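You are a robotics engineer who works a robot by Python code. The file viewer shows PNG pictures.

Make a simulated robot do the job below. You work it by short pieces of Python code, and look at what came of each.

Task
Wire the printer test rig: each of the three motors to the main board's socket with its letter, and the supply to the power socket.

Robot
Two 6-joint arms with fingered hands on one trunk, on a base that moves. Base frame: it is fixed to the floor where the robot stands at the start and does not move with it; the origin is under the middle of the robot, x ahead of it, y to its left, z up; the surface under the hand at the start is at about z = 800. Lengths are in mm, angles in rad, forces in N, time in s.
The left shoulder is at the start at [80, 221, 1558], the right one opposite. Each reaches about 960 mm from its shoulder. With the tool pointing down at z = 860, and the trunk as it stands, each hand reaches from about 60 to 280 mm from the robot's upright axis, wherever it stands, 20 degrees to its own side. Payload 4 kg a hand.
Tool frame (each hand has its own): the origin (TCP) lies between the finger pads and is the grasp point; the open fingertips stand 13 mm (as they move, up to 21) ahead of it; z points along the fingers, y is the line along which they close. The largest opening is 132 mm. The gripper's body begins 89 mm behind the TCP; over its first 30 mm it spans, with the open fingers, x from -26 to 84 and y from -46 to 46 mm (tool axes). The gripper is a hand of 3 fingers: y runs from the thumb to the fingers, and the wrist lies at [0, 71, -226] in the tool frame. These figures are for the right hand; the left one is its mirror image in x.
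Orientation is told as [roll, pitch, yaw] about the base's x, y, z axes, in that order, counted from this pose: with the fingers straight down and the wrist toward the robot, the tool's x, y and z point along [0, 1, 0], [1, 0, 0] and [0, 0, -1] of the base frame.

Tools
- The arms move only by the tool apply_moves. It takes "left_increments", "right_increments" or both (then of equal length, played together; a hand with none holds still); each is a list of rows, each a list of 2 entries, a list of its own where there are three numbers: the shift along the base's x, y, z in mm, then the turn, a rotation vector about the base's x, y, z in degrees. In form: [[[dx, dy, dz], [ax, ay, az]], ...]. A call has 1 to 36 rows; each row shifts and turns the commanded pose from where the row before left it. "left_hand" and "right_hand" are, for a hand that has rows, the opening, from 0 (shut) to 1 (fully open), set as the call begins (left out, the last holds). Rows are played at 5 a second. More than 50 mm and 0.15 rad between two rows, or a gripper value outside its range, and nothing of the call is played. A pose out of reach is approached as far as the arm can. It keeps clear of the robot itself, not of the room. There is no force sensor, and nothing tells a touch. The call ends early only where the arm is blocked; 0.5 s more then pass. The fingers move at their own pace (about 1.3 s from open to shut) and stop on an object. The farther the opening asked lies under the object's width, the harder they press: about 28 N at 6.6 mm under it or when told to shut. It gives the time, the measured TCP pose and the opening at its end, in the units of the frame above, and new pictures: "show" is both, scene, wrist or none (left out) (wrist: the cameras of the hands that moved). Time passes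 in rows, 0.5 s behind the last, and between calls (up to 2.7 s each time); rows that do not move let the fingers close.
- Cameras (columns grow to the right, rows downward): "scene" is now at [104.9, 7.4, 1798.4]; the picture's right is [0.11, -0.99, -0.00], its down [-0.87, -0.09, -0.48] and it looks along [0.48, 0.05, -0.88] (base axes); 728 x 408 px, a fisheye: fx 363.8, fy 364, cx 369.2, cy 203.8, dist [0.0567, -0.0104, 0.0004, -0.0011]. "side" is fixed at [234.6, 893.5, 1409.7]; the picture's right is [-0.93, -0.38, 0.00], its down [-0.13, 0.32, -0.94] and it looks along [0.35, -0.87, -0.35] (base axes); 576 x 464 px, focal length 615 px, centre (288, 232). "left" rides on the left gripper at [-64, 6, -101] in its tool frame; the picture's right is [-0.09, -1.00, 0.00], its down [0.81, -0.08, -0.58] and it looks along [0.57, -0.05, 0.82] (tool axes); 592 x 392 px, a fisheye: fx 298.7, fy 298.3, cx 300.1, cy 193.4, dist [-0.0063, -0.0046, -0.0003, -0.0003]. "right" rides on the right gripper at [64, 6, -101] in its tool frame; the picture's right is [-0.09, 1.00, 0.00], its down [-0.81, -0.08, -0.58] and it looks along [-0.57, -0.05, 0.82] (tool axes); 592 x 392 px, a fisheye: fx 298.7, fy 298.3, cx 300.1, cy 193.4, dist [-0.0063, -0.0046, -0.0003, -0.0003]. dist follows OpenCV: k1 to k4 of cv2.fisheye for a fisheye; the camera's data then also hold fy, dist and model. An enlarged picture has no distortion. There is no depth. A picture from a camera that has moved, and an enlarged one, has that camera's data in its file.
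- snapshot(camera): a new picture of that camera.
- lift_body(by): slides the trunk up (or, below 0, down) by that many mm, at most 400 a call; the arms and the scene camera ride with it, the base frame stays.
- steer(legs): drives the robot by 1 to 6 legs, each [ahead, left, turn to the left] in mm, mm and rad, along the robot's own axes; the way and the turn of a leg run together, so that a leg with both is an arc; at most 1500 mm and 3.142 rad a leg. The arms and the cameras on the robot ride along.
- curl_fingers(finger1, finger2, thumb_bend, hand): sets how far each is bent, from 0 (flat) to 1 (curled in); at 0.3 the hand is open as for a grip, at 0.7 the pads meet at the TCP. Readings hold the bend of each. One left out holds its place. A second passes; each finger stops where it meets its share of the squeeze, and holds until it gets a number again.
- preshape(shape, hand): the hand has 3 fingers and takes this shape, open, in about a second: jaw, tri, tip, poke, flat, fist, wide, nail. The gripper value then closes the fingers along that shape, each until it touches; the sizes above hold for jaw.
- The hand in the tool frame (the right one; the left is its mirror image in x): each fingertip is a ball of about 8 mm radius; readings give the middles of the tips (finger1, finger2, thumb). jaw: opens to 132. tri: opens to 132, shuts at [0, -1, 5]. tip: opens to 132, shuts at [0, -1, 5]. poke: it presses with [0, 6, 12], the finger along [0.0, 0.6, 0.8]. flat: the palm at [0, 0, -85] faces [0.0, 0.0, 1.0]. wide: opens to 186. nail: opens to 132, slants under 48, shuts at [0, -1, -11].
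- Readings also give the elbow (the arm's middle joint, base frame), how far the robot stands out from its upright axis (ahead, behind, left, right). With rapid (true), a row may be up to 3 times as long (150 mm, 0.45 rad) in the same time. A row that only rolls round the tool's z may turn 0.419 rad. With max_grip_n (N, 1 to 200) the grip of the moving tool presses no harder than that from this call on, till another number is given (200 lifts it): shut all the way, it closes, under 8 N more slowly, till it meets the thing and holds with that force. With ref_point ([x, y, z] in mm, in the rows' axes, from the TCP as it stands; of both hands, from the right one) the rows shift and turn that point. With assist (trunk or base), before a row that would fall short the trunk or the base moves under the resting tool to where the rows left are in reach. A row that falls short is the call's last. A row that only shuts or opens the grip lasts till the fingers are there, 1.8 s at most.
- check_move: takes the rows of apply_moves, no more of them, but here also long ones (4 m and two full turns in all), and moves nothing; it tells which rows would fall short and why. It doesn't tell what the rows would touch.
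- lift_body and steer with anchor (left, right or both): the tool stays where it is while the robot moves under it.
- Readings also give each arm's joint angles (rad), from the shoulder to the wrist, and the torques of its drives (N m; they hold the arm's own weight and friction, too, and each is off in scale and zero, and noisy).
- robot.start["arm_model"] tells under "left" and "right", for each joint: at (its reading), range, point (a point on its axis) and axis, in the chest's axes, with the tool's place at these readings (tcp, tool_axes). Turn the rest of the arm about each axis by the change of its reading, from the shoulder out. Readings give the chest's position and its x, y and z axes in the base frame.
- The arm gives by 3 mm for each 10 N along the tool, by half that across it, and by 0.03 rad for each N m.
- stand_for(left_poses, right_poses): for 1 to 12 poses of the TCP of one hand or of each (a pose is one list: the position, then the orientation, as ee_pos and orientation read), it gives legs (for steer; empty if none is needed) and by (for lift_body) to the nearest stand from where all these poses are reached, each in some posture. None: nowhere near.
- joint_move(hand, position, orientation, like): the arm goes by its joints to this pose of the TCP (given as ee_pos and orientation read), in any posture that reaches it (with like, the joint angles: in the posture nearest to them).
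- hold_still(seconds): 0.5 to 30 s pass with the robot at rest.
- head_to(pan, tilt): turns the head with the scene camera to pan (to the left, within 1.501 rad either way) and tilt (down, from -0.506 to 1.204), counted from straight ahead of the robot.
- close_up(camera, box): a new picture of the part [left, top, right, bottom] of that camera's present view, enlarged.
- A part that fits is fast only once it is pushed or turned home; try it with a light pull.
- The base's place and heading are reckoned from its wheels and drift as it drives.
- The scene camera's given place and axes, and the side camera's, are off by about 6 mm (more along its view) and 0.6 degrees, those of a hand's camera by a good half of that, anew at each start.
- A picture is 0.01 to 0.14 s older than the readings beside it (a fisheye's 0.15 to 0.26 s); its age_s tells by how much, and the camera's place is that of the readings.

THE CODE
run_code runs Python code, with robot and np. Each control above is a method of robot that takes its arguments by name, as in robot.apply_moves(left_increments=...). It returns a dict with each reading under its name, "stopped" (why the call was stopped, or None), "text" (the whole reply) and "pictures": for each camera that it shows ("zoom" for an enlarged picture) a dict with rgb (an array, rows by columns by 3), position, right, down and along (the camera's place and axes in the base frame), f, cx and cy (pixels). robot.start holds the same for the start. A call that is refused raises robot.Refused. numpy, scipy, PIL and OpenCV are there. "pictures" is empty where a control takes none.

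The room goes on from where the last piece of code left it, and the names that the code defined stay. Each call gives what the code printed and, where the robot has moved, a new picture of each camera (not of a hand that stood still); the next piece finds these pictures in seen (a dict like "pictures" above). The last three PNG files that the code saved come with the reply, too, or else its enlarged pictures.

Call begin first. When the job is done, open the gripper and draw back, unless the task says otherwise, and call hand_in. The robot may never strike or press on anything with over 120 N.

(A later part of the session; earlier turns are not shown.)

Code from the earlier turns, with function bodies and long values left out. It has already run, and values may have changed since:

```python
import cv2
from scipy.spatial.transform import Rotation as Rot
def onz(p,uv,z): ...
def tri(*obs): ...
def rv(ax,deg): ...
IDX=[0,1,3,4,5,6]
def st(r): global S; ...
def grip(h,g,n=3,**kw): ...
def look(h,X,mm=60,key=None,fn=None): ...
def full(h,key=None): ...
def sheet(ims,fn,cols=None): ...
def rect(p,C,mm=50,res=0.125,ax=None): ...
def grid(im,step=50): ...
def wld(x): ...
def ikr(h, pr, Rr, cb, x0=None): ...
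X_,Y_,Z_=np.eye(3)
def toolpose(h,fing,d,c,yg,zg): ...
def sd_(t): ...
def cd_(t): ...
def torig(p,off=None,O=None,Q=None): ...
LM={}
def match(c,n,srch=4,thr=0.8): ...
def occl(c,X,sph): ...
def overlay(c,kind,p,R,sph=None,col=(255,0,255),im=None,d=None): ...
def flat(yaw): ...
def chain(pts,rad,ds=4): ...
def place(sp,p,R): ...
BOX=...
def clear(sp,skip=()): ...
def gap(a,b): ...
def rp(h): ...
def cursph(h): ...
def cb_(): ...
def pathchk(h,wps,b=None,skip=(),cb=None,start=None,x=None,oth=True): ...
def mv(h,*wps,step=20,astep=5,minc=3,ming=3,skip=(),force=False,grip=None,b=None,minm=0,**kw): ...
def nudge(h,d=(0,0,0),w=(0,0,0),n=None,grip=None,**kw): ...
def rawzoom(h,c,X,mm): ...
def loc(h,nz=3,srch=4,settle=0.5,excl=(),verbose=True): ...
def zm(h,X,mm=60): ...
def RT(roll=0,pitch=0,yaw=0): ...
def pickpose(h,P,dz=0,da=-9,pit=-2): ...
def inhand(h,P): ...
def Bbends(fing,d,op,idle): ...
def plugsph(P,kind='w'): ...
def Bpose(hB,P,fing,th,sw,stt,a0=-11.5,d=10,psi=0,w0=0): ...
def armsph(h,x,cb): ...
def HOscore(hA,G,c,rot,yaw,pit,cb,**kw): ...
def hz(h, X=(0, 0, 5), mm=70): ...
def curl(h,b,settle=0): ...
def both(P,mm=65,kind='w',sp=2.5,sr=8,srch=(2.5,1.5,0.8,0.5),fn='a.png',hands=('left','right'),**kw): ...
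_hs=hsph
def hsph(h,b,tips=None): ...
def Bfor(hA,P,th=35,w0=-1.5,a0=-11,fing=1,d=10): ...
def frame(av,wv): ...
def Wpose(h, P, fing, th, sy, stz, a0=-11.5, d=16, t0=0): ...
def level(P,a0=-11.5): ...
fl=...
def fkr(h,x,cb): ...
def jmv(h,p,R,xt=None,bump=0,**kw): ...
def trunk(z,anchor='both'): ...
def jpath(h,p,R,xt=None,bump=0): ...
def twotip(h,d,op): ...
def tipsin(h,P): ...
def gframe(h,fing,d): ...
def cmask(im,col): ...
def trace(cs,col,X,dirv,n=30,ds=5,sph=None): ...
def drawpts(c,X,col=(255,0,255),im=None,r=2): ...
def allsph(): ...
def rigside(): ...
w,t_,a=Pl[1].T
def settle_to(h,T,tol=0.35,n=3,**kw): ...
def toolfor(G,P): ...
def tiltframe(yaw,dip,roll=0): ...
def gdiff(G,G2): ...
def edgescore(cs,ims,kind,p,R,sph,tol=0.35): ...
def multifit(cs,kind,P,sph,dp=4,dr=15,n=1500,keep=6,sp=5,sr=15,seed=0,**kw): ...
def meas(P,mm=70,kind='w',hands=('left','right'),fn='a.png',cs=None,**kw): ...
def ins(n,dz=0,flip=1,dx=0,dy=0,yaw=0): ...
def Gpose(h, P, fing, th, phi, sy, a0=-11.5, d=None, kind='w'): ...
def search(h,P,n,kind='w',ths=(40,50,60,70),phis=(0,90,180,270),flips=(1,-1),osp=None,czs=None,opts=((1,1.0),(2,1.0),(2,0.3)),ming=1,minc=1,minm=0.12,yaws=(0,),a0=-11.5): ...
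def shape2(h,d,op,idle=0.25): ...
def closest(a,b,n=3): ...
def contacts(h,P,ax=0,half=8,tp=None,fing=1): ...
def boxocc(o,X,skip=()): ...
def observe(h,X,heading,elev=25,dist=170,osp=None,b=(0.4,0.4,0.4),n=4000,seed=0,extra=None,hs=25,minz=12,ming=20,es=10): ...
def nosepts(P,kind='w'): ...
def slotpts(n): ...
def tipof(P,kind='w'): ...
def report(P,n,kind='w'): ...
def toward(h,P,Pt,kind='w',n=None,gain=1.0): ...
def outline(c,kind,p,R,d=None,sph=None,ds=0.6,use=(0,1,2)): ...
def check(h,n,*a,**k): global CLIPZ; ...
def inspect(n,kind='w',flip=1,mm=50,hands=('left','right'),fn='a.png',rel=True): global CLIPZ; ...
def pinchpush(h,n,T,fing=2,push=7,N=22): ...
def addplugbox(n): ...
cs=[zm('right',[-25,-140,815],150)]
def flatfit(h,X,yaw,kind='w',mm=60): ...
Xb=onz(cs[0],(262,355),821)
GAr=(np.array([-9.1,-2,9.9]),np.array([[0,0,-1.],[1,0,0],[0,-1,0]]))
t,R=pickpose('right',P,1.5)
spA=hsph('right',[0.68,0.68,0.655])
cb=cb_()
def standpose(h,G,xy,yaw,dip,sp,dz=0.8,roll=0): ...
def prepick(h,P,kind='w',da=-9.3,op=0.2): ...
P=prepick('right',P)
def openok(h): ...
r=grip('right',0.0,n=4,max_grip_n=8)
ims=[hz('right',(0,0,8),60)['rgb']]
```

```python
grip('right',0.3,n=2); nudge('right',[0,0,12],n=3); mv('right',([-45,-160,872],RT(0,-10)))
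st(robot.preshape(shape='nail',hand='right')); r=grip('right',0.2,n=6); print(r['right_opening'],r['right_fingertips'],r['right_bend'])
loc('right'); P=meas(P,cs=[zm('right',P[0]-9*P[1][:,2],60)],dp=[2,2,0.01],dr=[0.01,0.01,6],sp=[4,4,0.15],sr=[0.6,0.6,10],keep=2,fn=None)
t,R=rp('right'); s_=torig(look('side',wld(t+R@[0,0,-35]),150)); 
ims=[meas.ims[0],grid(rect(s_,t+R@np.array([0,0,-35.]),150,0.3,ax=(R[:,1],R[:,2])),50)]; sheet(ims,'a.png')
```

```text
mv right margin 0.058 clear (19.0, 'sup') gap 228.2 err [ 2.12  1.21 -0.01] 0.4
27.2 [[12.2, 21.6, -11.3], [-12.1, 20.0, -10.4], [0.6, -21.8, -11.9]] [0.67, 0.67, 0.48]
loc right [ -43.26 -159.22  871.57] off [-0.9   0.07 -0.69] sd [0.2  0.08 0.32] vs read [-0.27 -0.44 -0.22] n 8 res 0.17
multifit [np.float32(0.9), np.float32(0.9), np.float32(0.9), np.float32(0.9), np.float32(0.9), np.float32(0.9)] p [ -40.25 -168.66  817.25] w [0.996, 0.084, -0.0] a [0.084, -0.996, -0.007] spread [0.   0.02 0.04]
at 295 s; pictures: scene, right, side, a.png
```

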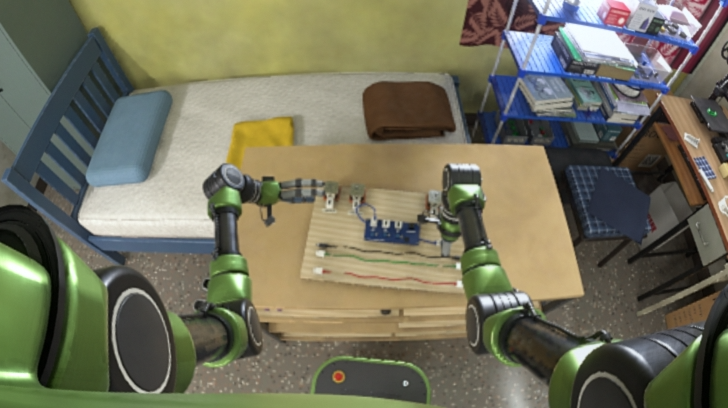

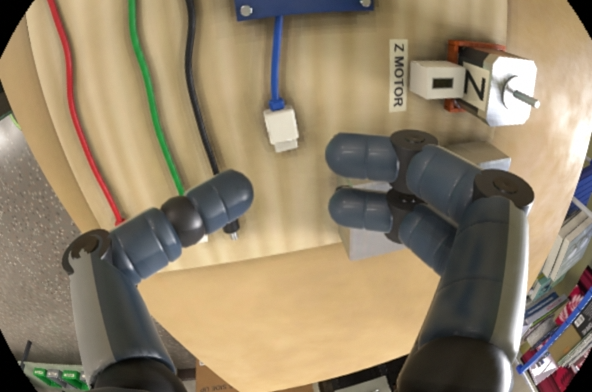

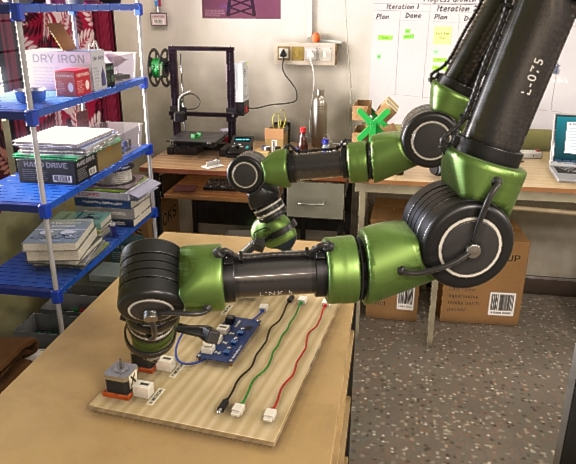

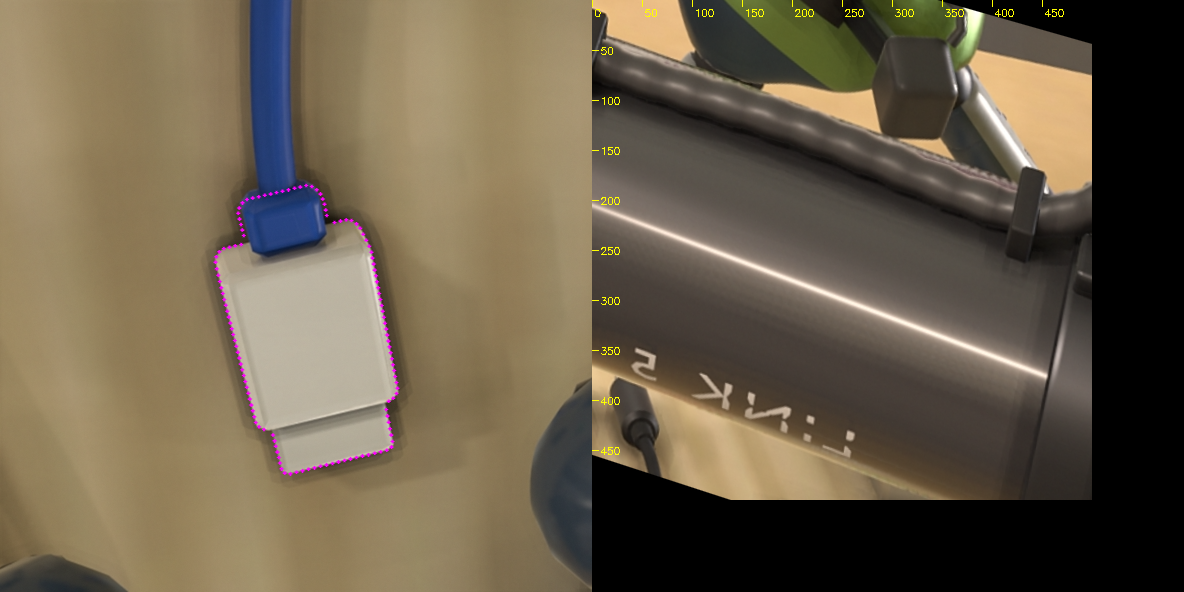

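```python
_hs2=hsph
def nailsph(h,tips):
    s=1 if h=='right' else -1; o=[]
    for i in range(3):
        y,z=tips[i][1:]; x=[12*s,-12*s,0][i]
        P=np.array([[x,30,-88],[x,y*0.55+47,-46],[x,y+21,z-8.5],[x,y,z]] if i<2 else [[x,-31,-88],[x,y*0.5-50,-46],[x,y-17,z-12.5],[x,y,z]],float)
        o+=chain(P,[10.5,11.5,9.8,8] if i<2 else [12,13,9.6,9.1]); o+=[(x,y+(-2.5 if i<2 else 1),z+(7.3 if i<2 else 8.2),2.2)]
    return np.vstack([o,_hs(h,[.6,.6,.6])[-11:]])
def hsph(h,b,tips=None):
    if S[h+'_shape']=='nail' and list(b)==list(S[h+'_bend']) and S[h+'_opening']<50: return nailsph(h,S[h+'_fingertips'])
    return _hs2(h,b,tips)
def nailpose(h,P,dz=0,da=-9.3,pit=-1):
    p,R=P; a=R[:,2]; s=1 if h=='left' else -1; yaw=(np.degrees(np.arctan2(a[1],a[0]))-90*s+180)%360-180
    Rr=RT(0,pit,yaw); t=p+a*da-Rr@[0,0,-11.]; t[2]=812-1.3+dz; return t,Rr
t,R=nailpose('right',P,3)
print([(z,round(float(ikr('right',t-[0,0,5],R,np.r_[cb_()[:2],z,cb_()[3]])[1]),2)) for z in (1500,1510,1520,1536)])
trunk(1515)
mv('right',(t+[0,0,25],RT(0,-5,5)),(t,R),step=8,astep=3,minc=0.5); loc('right')
t,R=nailpose('right',P,0); p,_=rp('right'); nudge('right',(t-p)*[1,1,0],n=1)
for k in range(3):
    nudge('right',[0,0,-2],n=1); loc('right',nz=2); t_,R_=rp('right'); print('  tip z',(np.array(S['right_fingertips'])@R_.T+t_)[:,2],S['right_joint torques'])
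sheet([zm('right',P[0]-9*P[1][:,2],70)],'a.png')
```

```text
[(1500, 0.12), (1510, 0.18), (1520, 0.19), (1536, -0.36)]
trunk [-567.51   -5.46 1520.09    0.23]
mv right margin 0.025 clear (2.8, 'rig') gap 230.4 err [-0.51 -1.   -0.41] 0.3
loc right [ -40.7  -159.63  813.49] off [-0.96 -1.27 -0.97] sd [0.2  0.09 0.21] vs read [ 0.75  0.73 -0.  ] n 5 res 0.35
loc right [ -41.54 -159.5   811.36] off [0.23 0.12 0.04] sd [0.07 0.06 0.08] vs read [-0.59  0.01 -0.23] n 5 res 0.12
  tip z [823.02 822.18 822.84] [-0.24, 17.98, -0.26, 5.93, -0.1, -0.18, -0.17]
loc right [ -40.69 -159.47  809.71] off [-0.79  0.3  -0.77] sd [0.21 0.1  0.24] vs read [-0.37  0.62 -0.38] n 3 res 0.31
  tip z [821.35 820.56 821.19] [-0.77, 16.48, -0.76, 5.97, 0.0, -0.02, -0.18]
loc right [ -41.44 -159.37  809.27] off [-0.02 -0.28 -0.51] sd [0.21 0.1  0.23] vs read [ 0.78 -0.2  -0.32] n 3 res 0.12
  tip z [820.87 820.04 821.11] [-1.28, 14.95, -0.12, 4.59, 0.2, 0.39, -0.18]
at 302 s; pictures: scene, right, side, a.png
```

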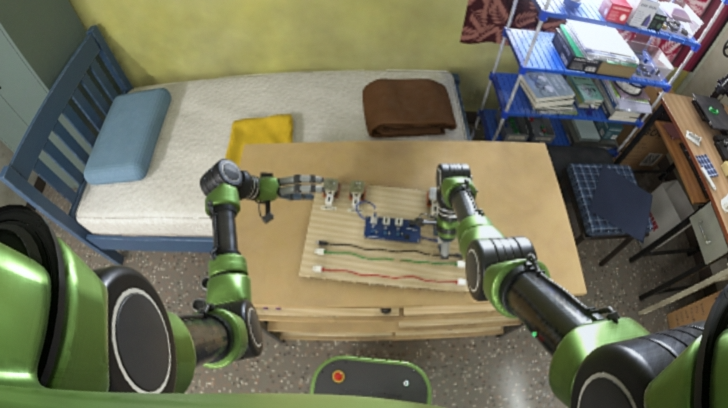

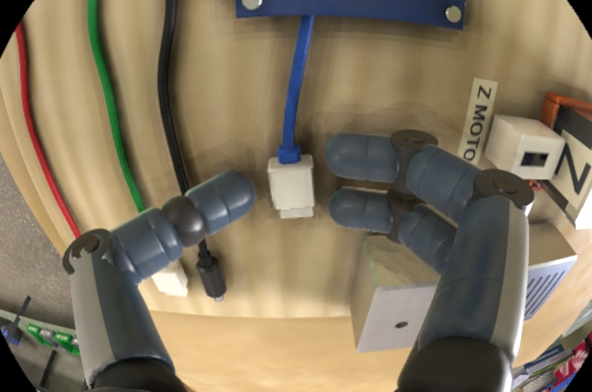

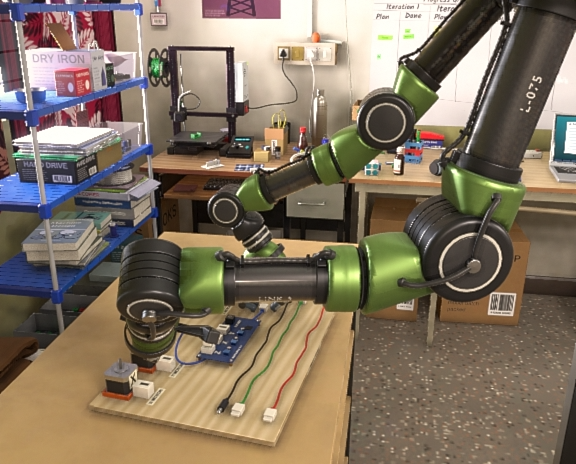

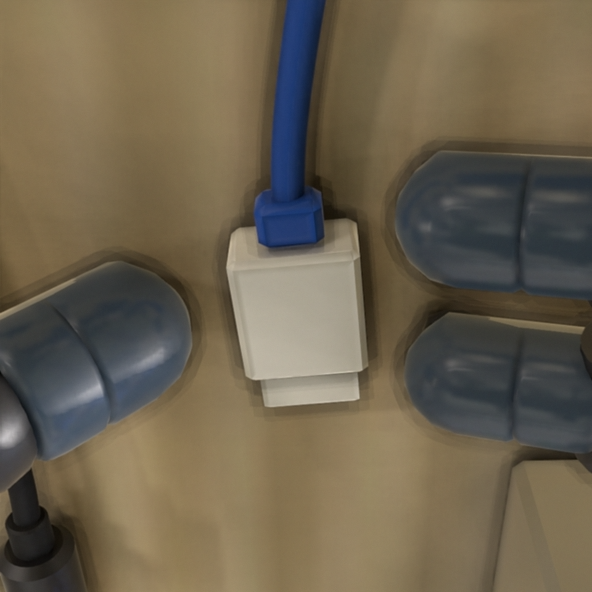

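```python
nudge('right',[0,0,1.0],n=1)
r=grip('right',0.0,n=5,max_grip_n=6); print(r['right_opening'],r['right_fingertips'])
nudge('right',[0,0,10],n=2); print(S['right_opening'],S['right_fingertips'])
c=hz('right',(0,0,-6),60); G0=(np.array([-9.2,-1,-7.]),GAr[1])
G=multifit([c],'w',G0,hsph('right',S['right_bend'],S['right_fingertips']),dp=[1,1,0.5],dr=3,keep=2,sp=[2,2,0.7],sr=4); sheet([overlay(c,'w',*G)],'a.png')
```

```text
13.1 [[12.4, 13.1, -10.5], [-12.6, 12.9, -11.5], [0.3, -15.1, -12.0]]
12.7 [[12.4, 13.1, -10.5], [-12.6, 12.9, -11.5], [0.3, -15.1, -12.0]]
multifit [np.float32(0.82), np.float32(0.81), np.float32(0.81), np.float32(0.79), np.float32(0.79), np.float32(0.79)] p [-8.69 -1.45 -7.97] w [0.005, 0.999, 0.049] a [-1.0, 0.006, -0.016] spread [0.34 0.11 0.48]
at 306 s; pictures: scene, right, side, a.png
```

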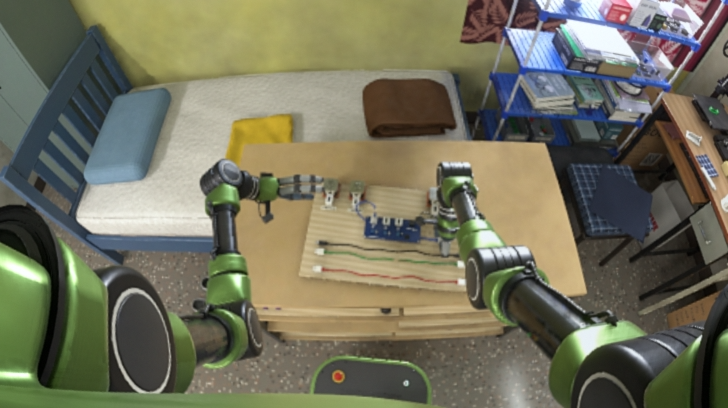

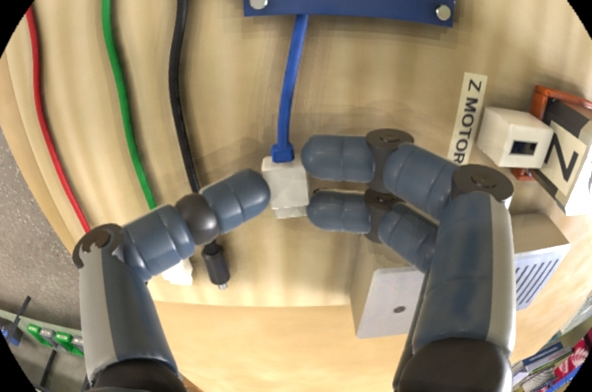

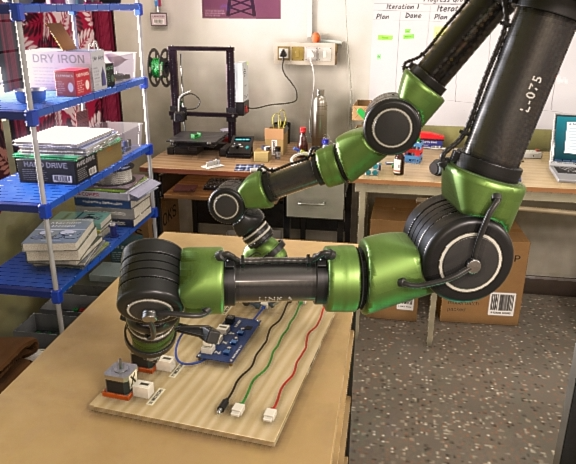

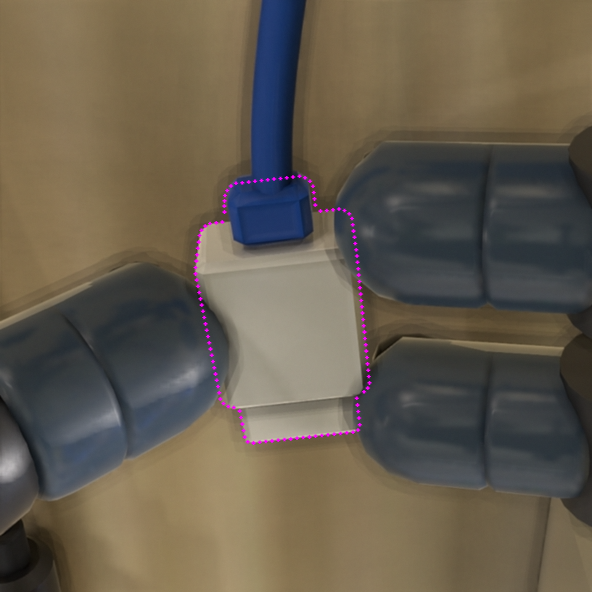

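```python
GN=(np.array([-9.0,-1.3,-7.8]),GAr[1]); spA=hsph('right',S['right_bend'],S['right_fingertips'])
for fing,idle in [(1,1.0),(2,0.25)]:
  for sw in [1,-1]:
    for stt in [-1,1]:
      row=[]
      for th in [30,40,50,60]:
        best=(-99,)
        for w0 in [-2,-1,0,1,2]:
          for a0 in [-10.5,-12,-13]:
            T=Bpose('left',GN,fing,th,sw,stt,a0=a0,w0=w0)
            g=min(gap(spA,place(_hs2('left',Bbends(fing,10,op,idle)),T[0]-T[1][:,2]*k,T[1])) for op,k in [(-1,0),(4,0),(4,8),(4,20)])
            best=max(best,(round(g,1),w0,a0))
        row.append(best)
      print(fing,'thumbside' if sw*GN[1][1,0]>0 else 'fingerside','thumb in' if stt*GN[1][2,1]>0 else 'finger in',row)
```

```text
1 thumbside thumb in [(-0.4, 2, -13), (-0.4, 2, -13), (-3.5, -1, -13), (-8.4, -2, -13)]
1 thumbside finger in [(0.6, 2, -13), (0.6, 2, -13), (0.6, 2, -13), (0.6, 2, -13)]
1 fingerside thumb in [(-1.0, 1, -13), (-4.8, -2, -13), (-13.0, -2, -13), (-20.0, -2, -13)]
1 fingerside finger in [(-4.2, 2, -13), (-8.8, 2, -13), (-10.6, 0, -13), (-16.9, -2, -13)]
2 thumbside thumb in [(-0.1, 2, -13), (-0.7, 2, -13), (-3.7, 2, -13), (-12.0, 2, -13)]
2 thumbside finger in [(-7.5, -2, -10.5), (-6.2, -2, -10.5), (-4.4, -2, -12), (-8.9, 2, -13)]
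2 fingerside thumb in [(0.1, 2, -12), (-0.6, 1, -13), (-2.3, 0, -13), (-3.3, -2, -13)]
2 fingerside finger in [(0.8, 2, -13), (-0.6, 0, -13), (-2.3, -1, -13), (-3.8, -2, -13)]
at 306 s; pictures: none, as the robot has not moved
```

```python
W=[toolfor(GN,(np.array([-42,-188,845.]),tiltframe(-95,10))),toolfor(GN,(np.array([-45,-183,856.]),rv(Y_,-8)@tiltframe(-115,45)))]
print(pathchk('right',W))
mv('right',*W,step=8,astep=4,minc=1); print(S['right_opening'],S['right_fingertips'])
loc('right'); loc('left',settle=0)
c=hz('right',(0,0,-6),60); a=zm('left',[10,55,845],110)
sheet([overlay(c,'w',*G),a,cv2.resize(look('scene',wld([-10,-50,840]),330)['rgb'],(592,592))],'a.png')
```

```text
(0.071, (-1.1, 'sup'), 250.7, array([ 0.28,  0.27,  0.95,  0.74, -1.82, -0.25]))
Traceback (most recent call last):
  File "code84", line 4, in <module>
    mv('right',*W,step=8,astep=4,minc=1); print(S['right_opening'],S['right_fingertips'])
    ~~^^^^^^^^^^^^^^^^^^^^^^^^^^^^^^^^^^
  File "code30", line 59, in mv
    if not force and (m<minm or cl[0]<minc or g<ming): raise RuntimeError('path %s margin %s clear %s gap %s q %s'%(h,m,cl,g,x))
                                                       ^^^^^^^^^^^^^^^^^^^^^^^^^^^^^^^^^^^^^^^^^^^^^^^^^^^^^^^^^^^^^^^^^^^^^^^^^
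RuntimeError: path right margin 0.071 clear (-1.1, 'sup') gap 250.7 q [ 0.28  0.27  0.95  0.74 -1.82 -0.25]
at 306 s; pictures: none, as the robot has not moved
```

```python
W=[toolfor(GN,(np.array([-44,-170,848.]),tiltframe(-92,5))),toolfor(GN,(np.array([-46,-183,856.]),tiltframe(-102,20))),toolfor(GN,(np.array([-45,-183,856.]),rv(Y_,-8)@tiltframe(-115,45)))]
mv('right',*W,step=8,astep=4,minc=2); print(S['right_opening'],S['right_fingertips'])
loc('right'); loc('left',settle=0)
c=hz('right',(0,0,-6),60); a=zm('left',[10,55,845],110)
sheet([overlay(c,'w',*G),a,cv2.resize(look('scene',wld([-10,-50,840]),330)['rgb'],(592,592))],'a.png')
```

```text
mv right margin 0.039 clear (10.7, 'sup') gap 242.5 err [ 0.78 -0.72  0.49] 0.4
7.2 [[12.0, 7.8, -11.8], [-12.2, 12.6, -10.6], [-0.5, -14.3, -11.8]]
loc right [ -37.45 -172.62  857.19] off [-0.03  0.31  0.6 ] sd [0.09 0.08 0.15] vs read [ 0.85  0.87 -1.  ] n 11 res 0.26
loc left [-15.55 187.99 987.4 ] off [1.39 0.47 0.81] sd [0.07 0.1  0.1 ] vs read [ 0.2   0.74 -0.4 ] n 24 res 0.22
at 310 s; pictures: scene, right, side, a.png
```

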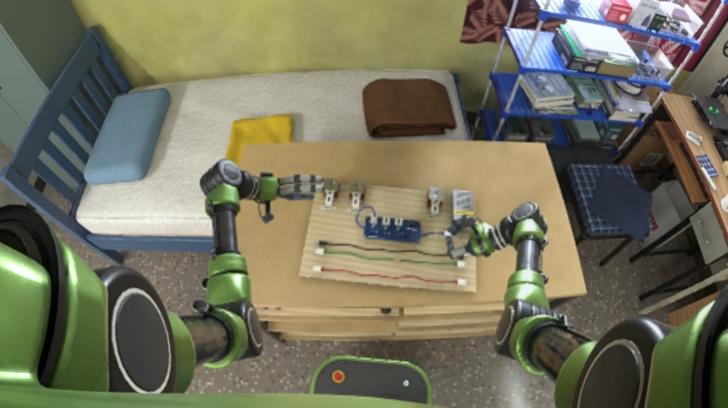

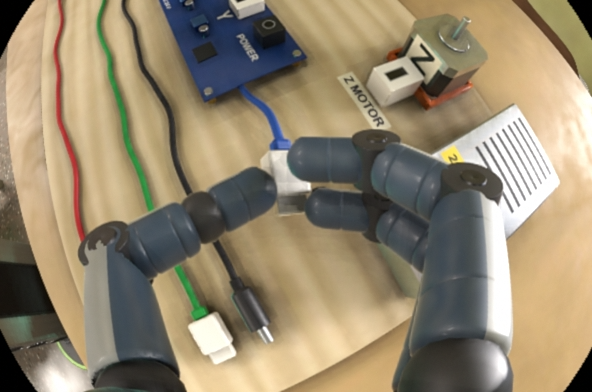

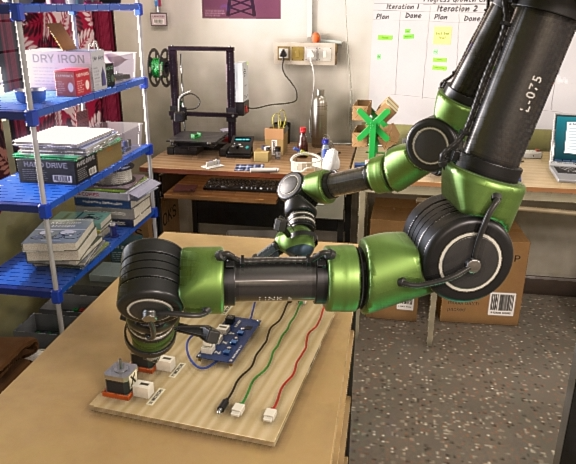

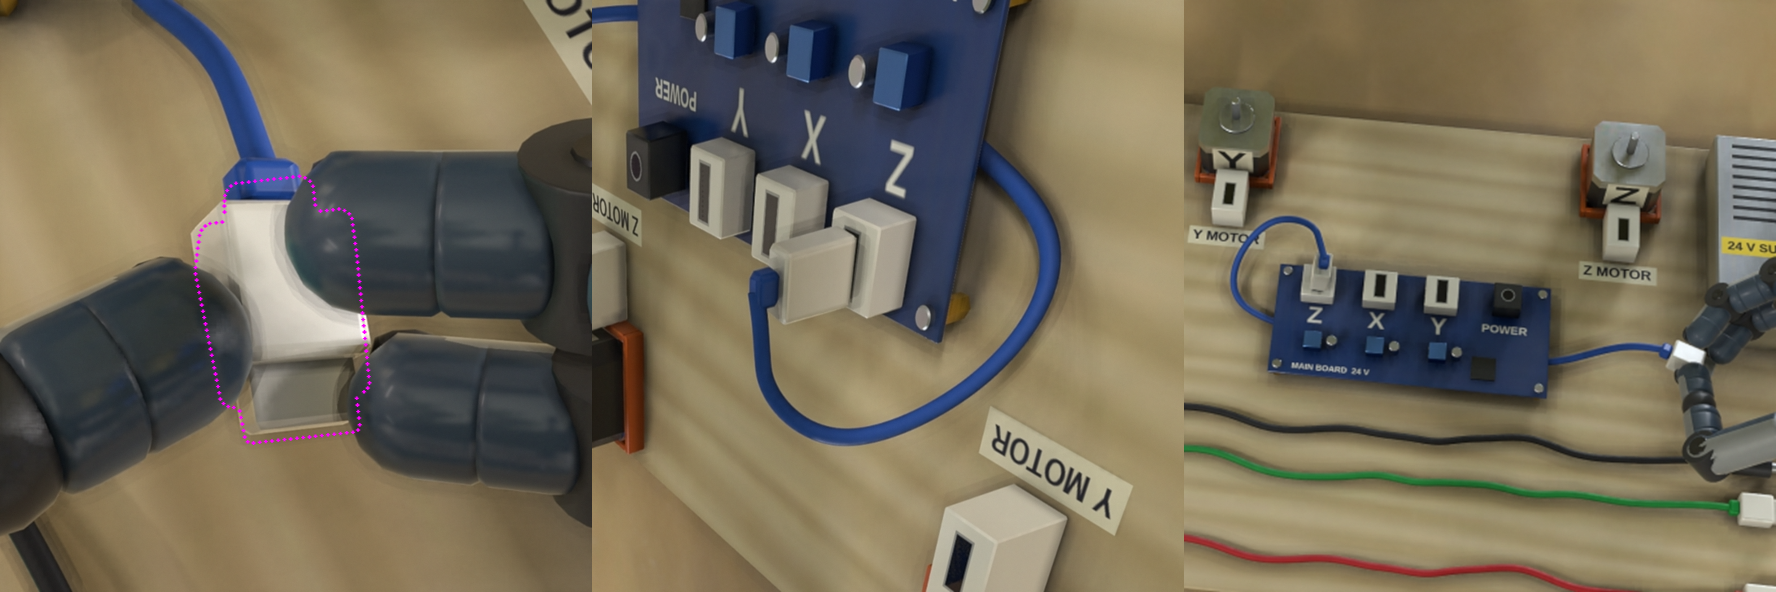

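```python
def fixedcam(name,X,mm):
    # scene or side camera, shifted so that the rig's landmarks fit
    p=robot.snapshot(camera=name)['pictures'][name]; p['h']=name; c=torig(p); off=FIXOFF.get(name,np.zeros(3)).copy()
    z=torig(rawzoom(name,dict(c,position=c['position']+off),np.array(X,float),mm)); w=torig(rawzoom(name,dict(c,position=c['position']+off),np.r_[np.array(X[:2])*0.6+[5,0],825],260))
    for it,sr in enumerate([22,3] if name not in FIXOFF else [8,3]):
        ww=dict(w,position=w['position']+off); ob=[]
        for n in LM:
            if it==0 and n in('bZ','bX','bY','mX','mY','mZ','bP','sup'): continue
            if occl(ww,LM[n]['C'][None],allsph())[0]: continue
            m=match(ww,n,sr,0.75)
            if m: ob.append((LM[n]['C']-m[0],np.linalg.norm(LM[n]['C']-X)))
        if not ob: print('no landmarks',name); break
        dd=np.array([o[0] for o in ob]); md=np.median(dd,0); ok=np.linalg.norm(dd-md,axis=1)<2.5; wt=np.array([1/(30+o[1])**2 for o in ob])*ok
        off+=(dd*wt[:,None]).sum(0)/wt.sum() if wt.sum()>0 else md
    FIXOFF[name]=off; print(name,'off',off,len(ob),np.std(dd[ok],axis=0) if ob else '')
    z['position']=z['position']+off; return z
FIXOFF={}
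sc_=fixedcam('scene',[-40,-150,850],130); cr=zm('right',[-40,-155,850],90); cl=zm('left',[-40,-150,850],130)
sheet([grid(cr['rgb']),grid(cl['rgb']),grid(sc_['rgb'])],'a.png')
```

```text
scene off [ 7.25 -4.4   0.  ] 11 [0.4  0.63 0.  ]
at 310 s; pictures: none, as the robot has not moved
```

View /workdir/runs/start0/a.png

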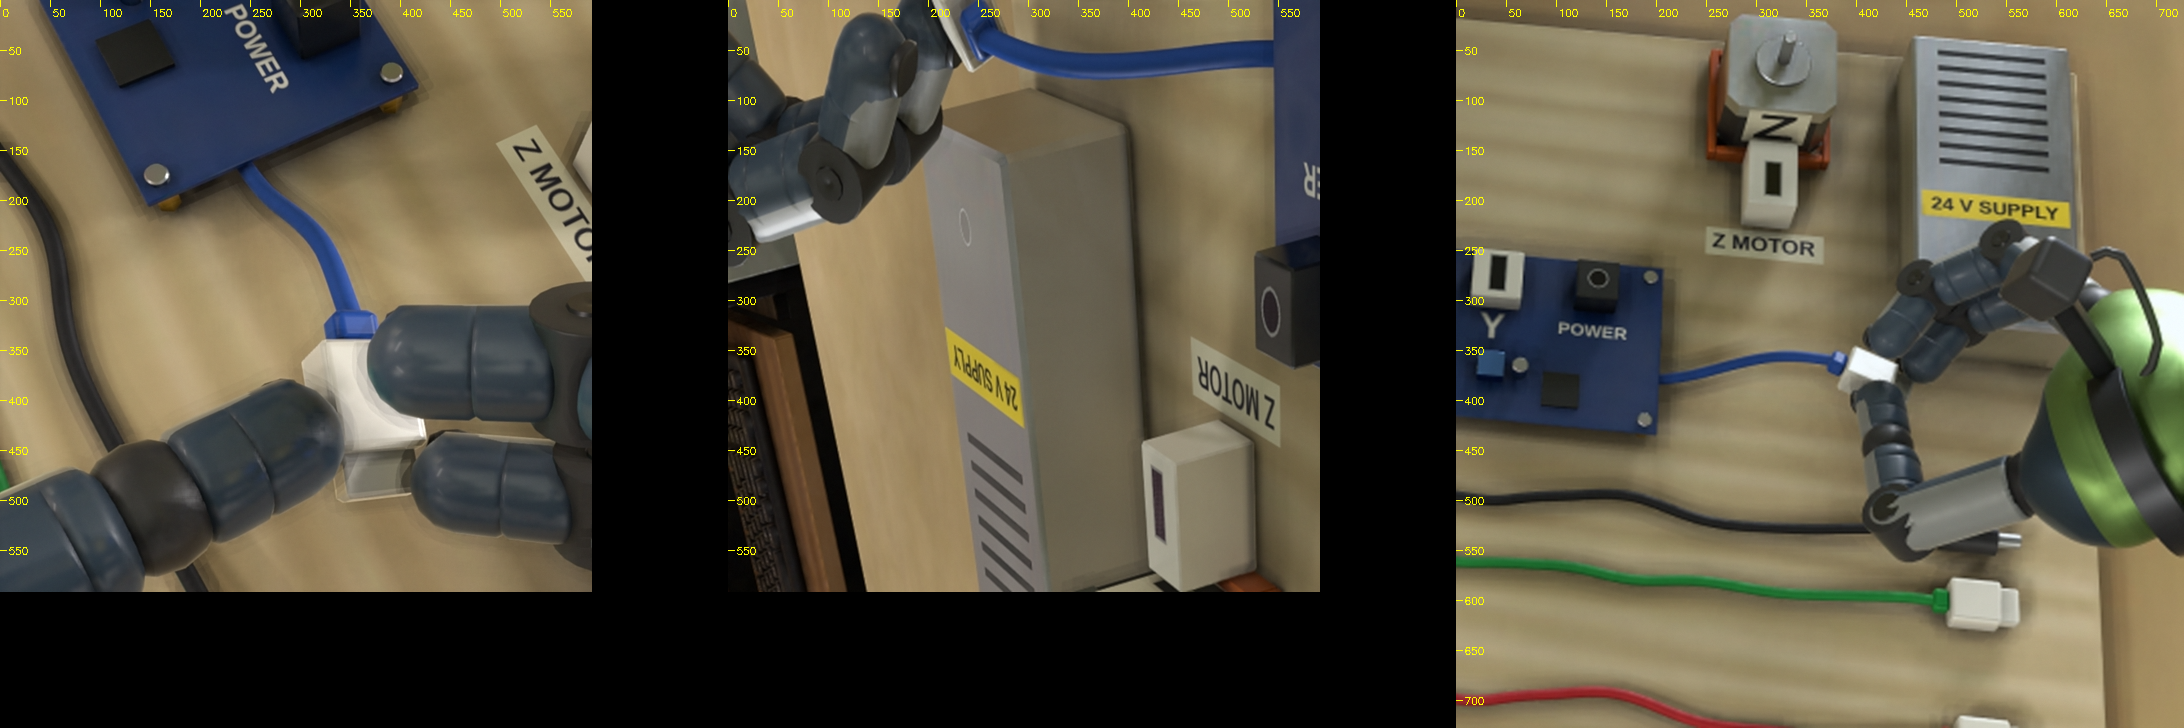

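```python
Xr,e=tri((cr,(350,312)),(cl,(270,38)),(sc_,(373,360))); print(Xr,e)
av=np.array([-0.42,-0.9,0.0]); P=meas((Xr+av*23,frame(av,[0.9,-0.42,0.1])),cs=[cr,cl,sc_],dp=1.5,dr=12,keep=3,fn=None)
CB=trace([cr,cl,sc_],'b',P[0]-23.2*P[1][:,2],-P[1][:,2],n=14,sph=allsph()); print(CB)
sheet([cv2.resize(drawpts(c,CB,(0,255,0),im),(480,480)) for c,im in zip([cr,cl,sc_],meas.ims)],'a.png')
def cablesph(CB): return np.array(chain(CB,[2.2]*len(CB),2))
def cablesearch(h,CB,k,osp,opts=((1,1.0),(2,0.25)),ming=3,minc=4,top=8,extra=None,minm=0.15):
    X=CB[k]; tg=CB[k-1]-CB[k+1]; tg/=np.linalg.norm(tg); e1=np.cross(Z_,tg); e1/=np.linalg.norm(e1); e2=np.cross(tg,e1); cb=cb_(); x0=np.array(S[h+'_joint angles'])[IDX]; out=[]
    rest=cablesph(np.vstack([CB[k+3:]]))
    for fing,idle in opts:
        sp=_hs2(h,Bbends(fing,4.2,5,idle))
        for ps in range(-45,46,15):
            for sy in [1,-1]:
                y=sy*(cd_(ps)*e1+sd_(ps)*e2); n=-(cd_(ps)*e2-sd_(ps)*e1)
                for th in range(20,161,14):
                    z=cd_(th)*tg+sd_(th)*n; p,R=toolpose(h,fing,4.2,X,y,z); q=place(sp,p,R); c=clear(q)[0]
                    if c<minc: continue
                    g=min(gap(osp,place(sp,p-R[:,2]*kk,R)) for kk in (0,12,30)); gc=gap(q,rest)
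                    if g<ming or gc<0: continue
                    x,m=ikr(h,p,R,cb,x0)
                    if m<minm or abs(x[4])<0.25: continue
                    out.append((min(g,15)/15+min(m,0.5)-0.2*np.abs(x-x0).max()-abs(ps)/150,fing,ps,sy,th,round(g,1),c,round(gc,1),round(m,2),x,z,(p,R)))
    out.sort(key=lambda o:-o[0])
    for o in out[:top]: print(np.round(o[0],2),*o[1:-1])
    return out
CS=cablesearch('left',CB,4,np.vstack([cursph('right'),plugsph(P)]))
```

```text
[ -34.35 -157.63  854.29] [0.4  0.84 1.07]
multifit [np.float32(0.81), np.float32(0.81), np.float32(0.81), np.float32(0.81), np.float32(0.81), np.float32(0.81)] p [ -43.12 -180.65  854.83] w [0.845, -0.262, -0.467] a [-0.35, -0.93, -0.111] spread [0.09 0.03 0.18]
[[ -34.99 -159.07  857.4 ]
 [ -34.54 -154.11  856.99]
 [ -33.58 -149.96  854.36]
 [ -32.66 -145.57  852.16]
 [ -31.96 -141.32  849.62]
 [ -31.98 -136.78  847.52]
 [ -31.86 -132.91  844.36]
 [ -31.56 -129.43  840.78]
 [ -31.31 -126.12  837.04]
 [ -31.42 -122.32  833.79]
 [ -31.67 -118.47  830.61]
 [ -31.88 -114.53  827.54]
 [ -31.88 -110.6   824.45]
 [ -31.93 -106.33  821.85]
 [ -31.99 -101.5   820.55]]
1.06 1 0 -1 62 10.9 12.4 7.5 0.51 [-0.41  0.37  0.81  0.48 -0.58 -2.24] [-0.06 -0.82 -0.56]
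1.03 1 0 -1 76 10.5 24.2 7.4 0.62 [-0.5   0.37  0.92  0.03 -0.74 -1.91] [-0.05 -0.66 -0.75]
1.01 2 15 1 76 13.5 22.0 6.2 0.53 [-0.49  0.43  0.83  0.36 -1.39 -0.42] [ 0.2  -0.67 -0.72]
0.99 1 0 -1 90 10.3 24.9 7.4 0.6 [-0.6   0.43  0.9  -0.27 -0.91 -1.74] [-0.04 -0.46 -0.88]
0.98 2 15 1 62 13.9 15.4 6.3 0.39 [-0.4   0.45  0.69  0.58 -1.27 -0.72] [ 0.17 -0.83 -0.54]
0.97 2 30 1 62 13.8 9.3 5.9 0.65 [-0.45  0.26  0.95  0.54 -1.04 -0.63] [ 0.38 -0.8  -0.46]
0.89 2 30 1 76 13.7 19.8 5.8 0.76 [-0.55  0.26  1.06  0.28 -1.17 -0.27] [ 0.44 -0.64 -0.63]
0.88 1 15 -1 76 10.1 27.3 7.8 0.79 [-0.58  0.22  1.09 -0.33 -0.58 -1.51] [ 0.2  -0.67 -0.72]
at 310 s; pictures: a.png
```

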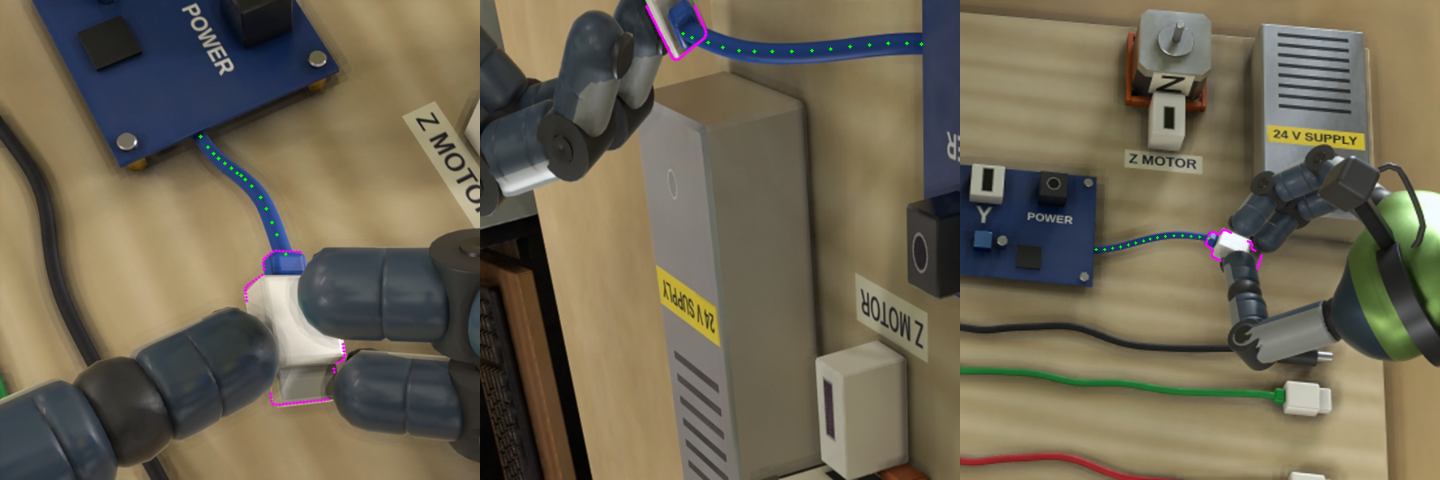

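```python
k=4; X=CB[k]; tg=CB[k-1]-CB[k+1]; tg/=np.linalg.norm(tg); print(tg); cb=cb_(); Xf=np.array([-25,-148,888.])
for o in CS[:12]:
    p,R=o[-1]; m=R.T@(X-p); row=[]
    for rot in [50,70,90,105]:
        best=(-9,)
        for roll in range(-90,91,15):
          for yaw in (-25,0):
            Q=rv(Z_,yaw)@rv(X_,rot); Q=rv(Q@tg,roll)@Q; R2=Q@R; x,mm_=ikr('left',Xf-R2@m,R2,cb,o[-3])
            if abs(x[4])>0.25: best=max(best,(round(min(mm_,0.3)-abs(roll)/600,2),roll,yaw))
        row.append(best)
    print(o[1:5],[(float(a),b,c) for a,b,c in [r if len(r)==3 else (r[0],0,0) for r in row]])
```

```text
[-0.07 -0.88  0.47]
(1, 0, -1, 62) [(0.3, 0, 0), (0.27, 15, -25), (0.25, 30, -25), (0.22, 45, -25)]
(1, 0, -1, 76) [(0.27, 15, -25), (0.25, 30, -25), (0.2, 60, -25), (-0.07, 75, -25)]
(2, 15, 1, 76) [(0.27, 15, -25), (0.25, 30, -25), (0.2, 60, -25), (0.15, 90, -25)]
(1, 0, -1, 90) [(0.27, 15, -25), (-0.0, 45, -25), (-1.68, 60, -25), (-2.1, 75, -25)]
(2, 15, 1, 62) [(0.27, 15, 0), (0.27, 15, -25), (0.22, 45, -25), (0.2, 60, -25)]
(2, 30, 1, 62) [(0.3, 0, 0), (0.3, 0, -25), (0.25, 30, -25), (0.22, 45, -25)]
(2, 30, 1, 76) [(0.3, 0, -25), (0.27, 15, -25), (0.22, 45, -25), (0.17, 75, -25)]
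(1, 15, -1, 76) [(0.3, 0, -25), (0.27, 15, -25), (0.22, 45, -25), (-0.05, 60, -25)]
(1, 15, -1, 62) [(0.3, 0, 0), (0.3, 0, -25), (0.27, 15, -25), (0.25, 30, -25)]
(2, 45, 1, 76) [(0.3, 0, 0), (0.3, 0, -25), (0.25, 30, -25), (0.2, 60, -25)]
(2, 15, 1, 90) [(0.25, 30, -25), (-0.03, 60, -25), (-1.71, 75, -25), (-2.14, 75, -25)]
(2, 45, 1, 90) [(0.3, 0, -25), (0.02, 30, -25), (-1.66, 45, -25), (-2.1, 60, -25)]
at 310 s; pictures: none, as the robot has not moved
```

```python
BOX['loopZ']=(-10,50,25,85,812,868)
T=CS[0][-1]; curl('left',[0.4,1.0,0.4])
jmv('left',T[0]-T[1][:,2]*45+[0,0,30],T[1],xt=CS[0][-3],b=Bbends(1,4.2,30,1.0),bump=10)
twotip('left',4.2,6); print(S['right_fingertips'])
mv('left',(T[0]-T[1][:,2]*14+[0,0,6],T[1]),step=12)
loc('left'); loc('right',settle=0,verbose=False); cr=zm('right',[-35,-150,850],90); cl=zm('left',[-35,-150,850],90); sc_=fixedcam('scene',[-40,-150,850],130)
P=meas(P,cs=[cr,cl],dp=1.5,dr=6,keep=2,fn=None); CB=trace([cr,cl],'b',P[0]-23.2*P[1][:,2],-P[1][:,2],n=12,sph=allsph()); print(CB[:8])
sheet([drawpts(c,CB,(0,255,0),im) for c,im in zip([cr,cl],meas.ims)],'a.png')
```

```text
curl left [0.4, 0.61, 0.4] [[-11.9, 58.3, 4.6], [11.9, 23.8, 2.5], [-0.1, -59.4, 4.1]]
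mv left margin 0.589 clear (43.1, 'loopZ') gap 62.6 err [-1.   -1.01 -1.67] 0.3
curl left [0.64, 1.0, 0.66] [[-12.4, 16.9, 4.6], [11.6, -20.5, -43.9], [0.0, -15.6, 4.0]]
[[-12.5, 14.9, 4.9], [11.6, -20.5, -43.9], [0.0, -15.6, 4.0]]
[[12.0, 7.8, -11.8], [-12.2, 12.6, -10.6], [-0.5, -14.3, -11.8]]
mv left margin 0.626 clear (22.2, 'bP') gap 27.2 err [-0.74  1.6   1.66] 0.3
loc left [ -26.19 -127.38  872.37] off [-0.47 -0.34  0.01] sd [0.04 0.05 0.05] vs read [1.28 0.04 0.58] n 17 res 0.23
scene off [ 7.02 -4.79  0.  ] 4 [0.36 0.6  0.  ]
multifit [np.float32(0.8), np.float32(0.8), np.float32(0.79), np.float32(0.79), np.float32(0.79), np.float32(0.79)] p [ -43.65 -181.29  854.4 ] w [0.866, -0.285, -0.41] a [-0.35, -0.932, -0.092] spread [0.03 0.02 0.31]
[[ -35.52 -159.67  856.53]
 [ -34.29 -155.46  854.11]
 [ -33.14 -151.06  852.03]
 [ -31.99 -146.83  849.64]
 [ -30.94 -142.97  846.64]
 [ -30.42 -138.78  843.95]
 [ -30.7  -134.21  841.96]
 [ -30.79 -129.98  839.29]]
at 319 s; pictures: scene, left, side, a.png
```

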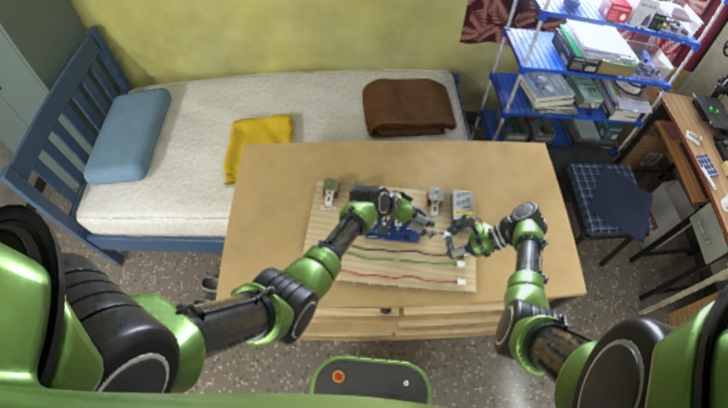

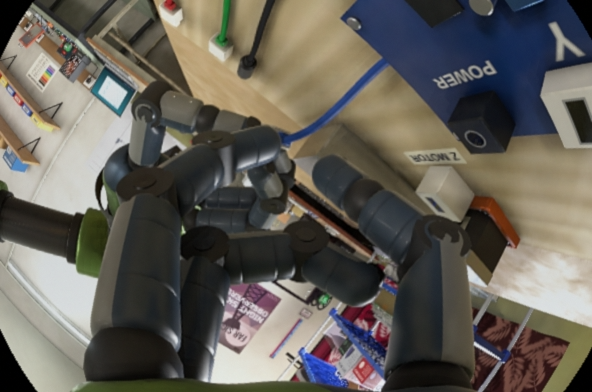

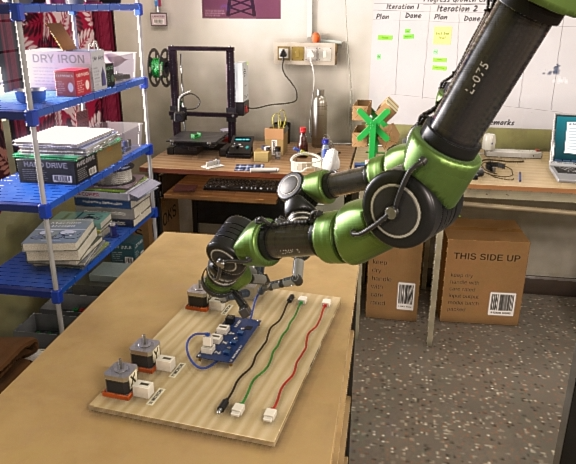

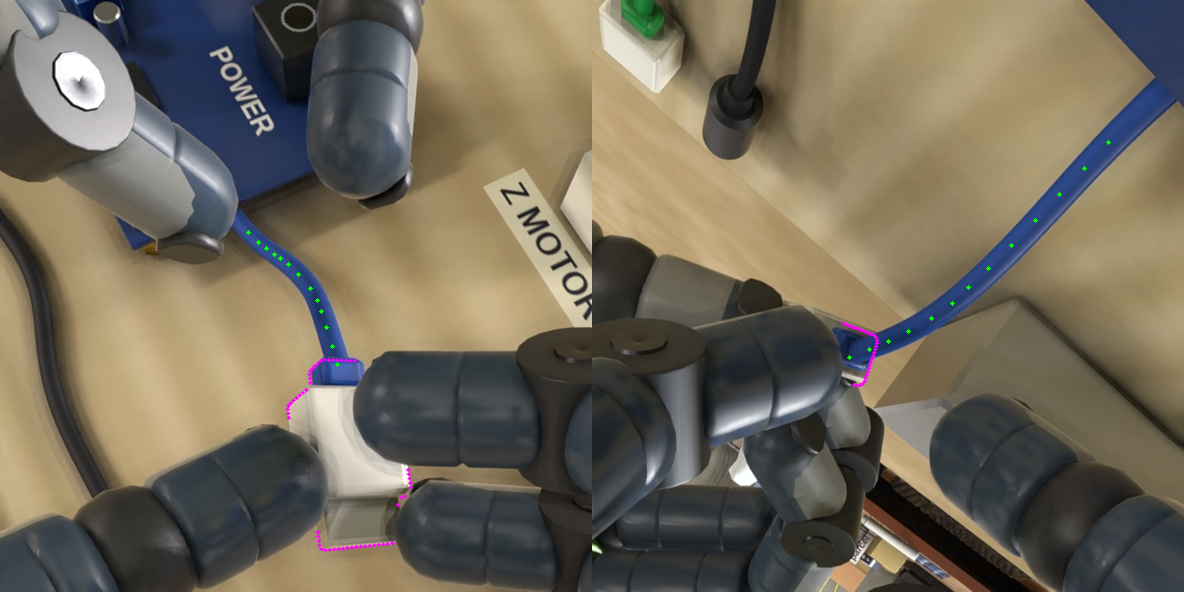

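```python
X=(CB[3]*0.4+CB[4]*0.6); m,_=gframe('left',1,4.2); T=(X-T[1]@(m-[0,0,1.3]),T[1])
mv('left',T,step=6,minc=2,ming=1); loc('left',verbose=False); settle_to('left',T,tol=0.6,n=1)
nudge('left',n=1,max_grip_n=14); curl('left',[0.75,None,0.75],0.5)
tp=np.array(S['left_fingertips']); print('tip distance',np.linalg.norm(tp[0]-tp[2]))
cl=hz('left',(0,0,5),70); cr=zm('right',[-35,-150,850],90); sheet([cl,cr],'a.png')
```

```text
mv left margin 0.493 clear (12.7, 'bP') gap 13.3 err [-0.44  0.12 -0.36] 0.6
settled left [-0.06 -0.5  -0.39]
curl left [0.72, 1.0, 0.73] [[-12.2, 6.1, 2.3], [11.6, -20.5, -43.9], [-0.9, -6.4, 1.3]]
tip distance 16.880165875962238
at 324 s; pictures: scene, left, side, a.png
```

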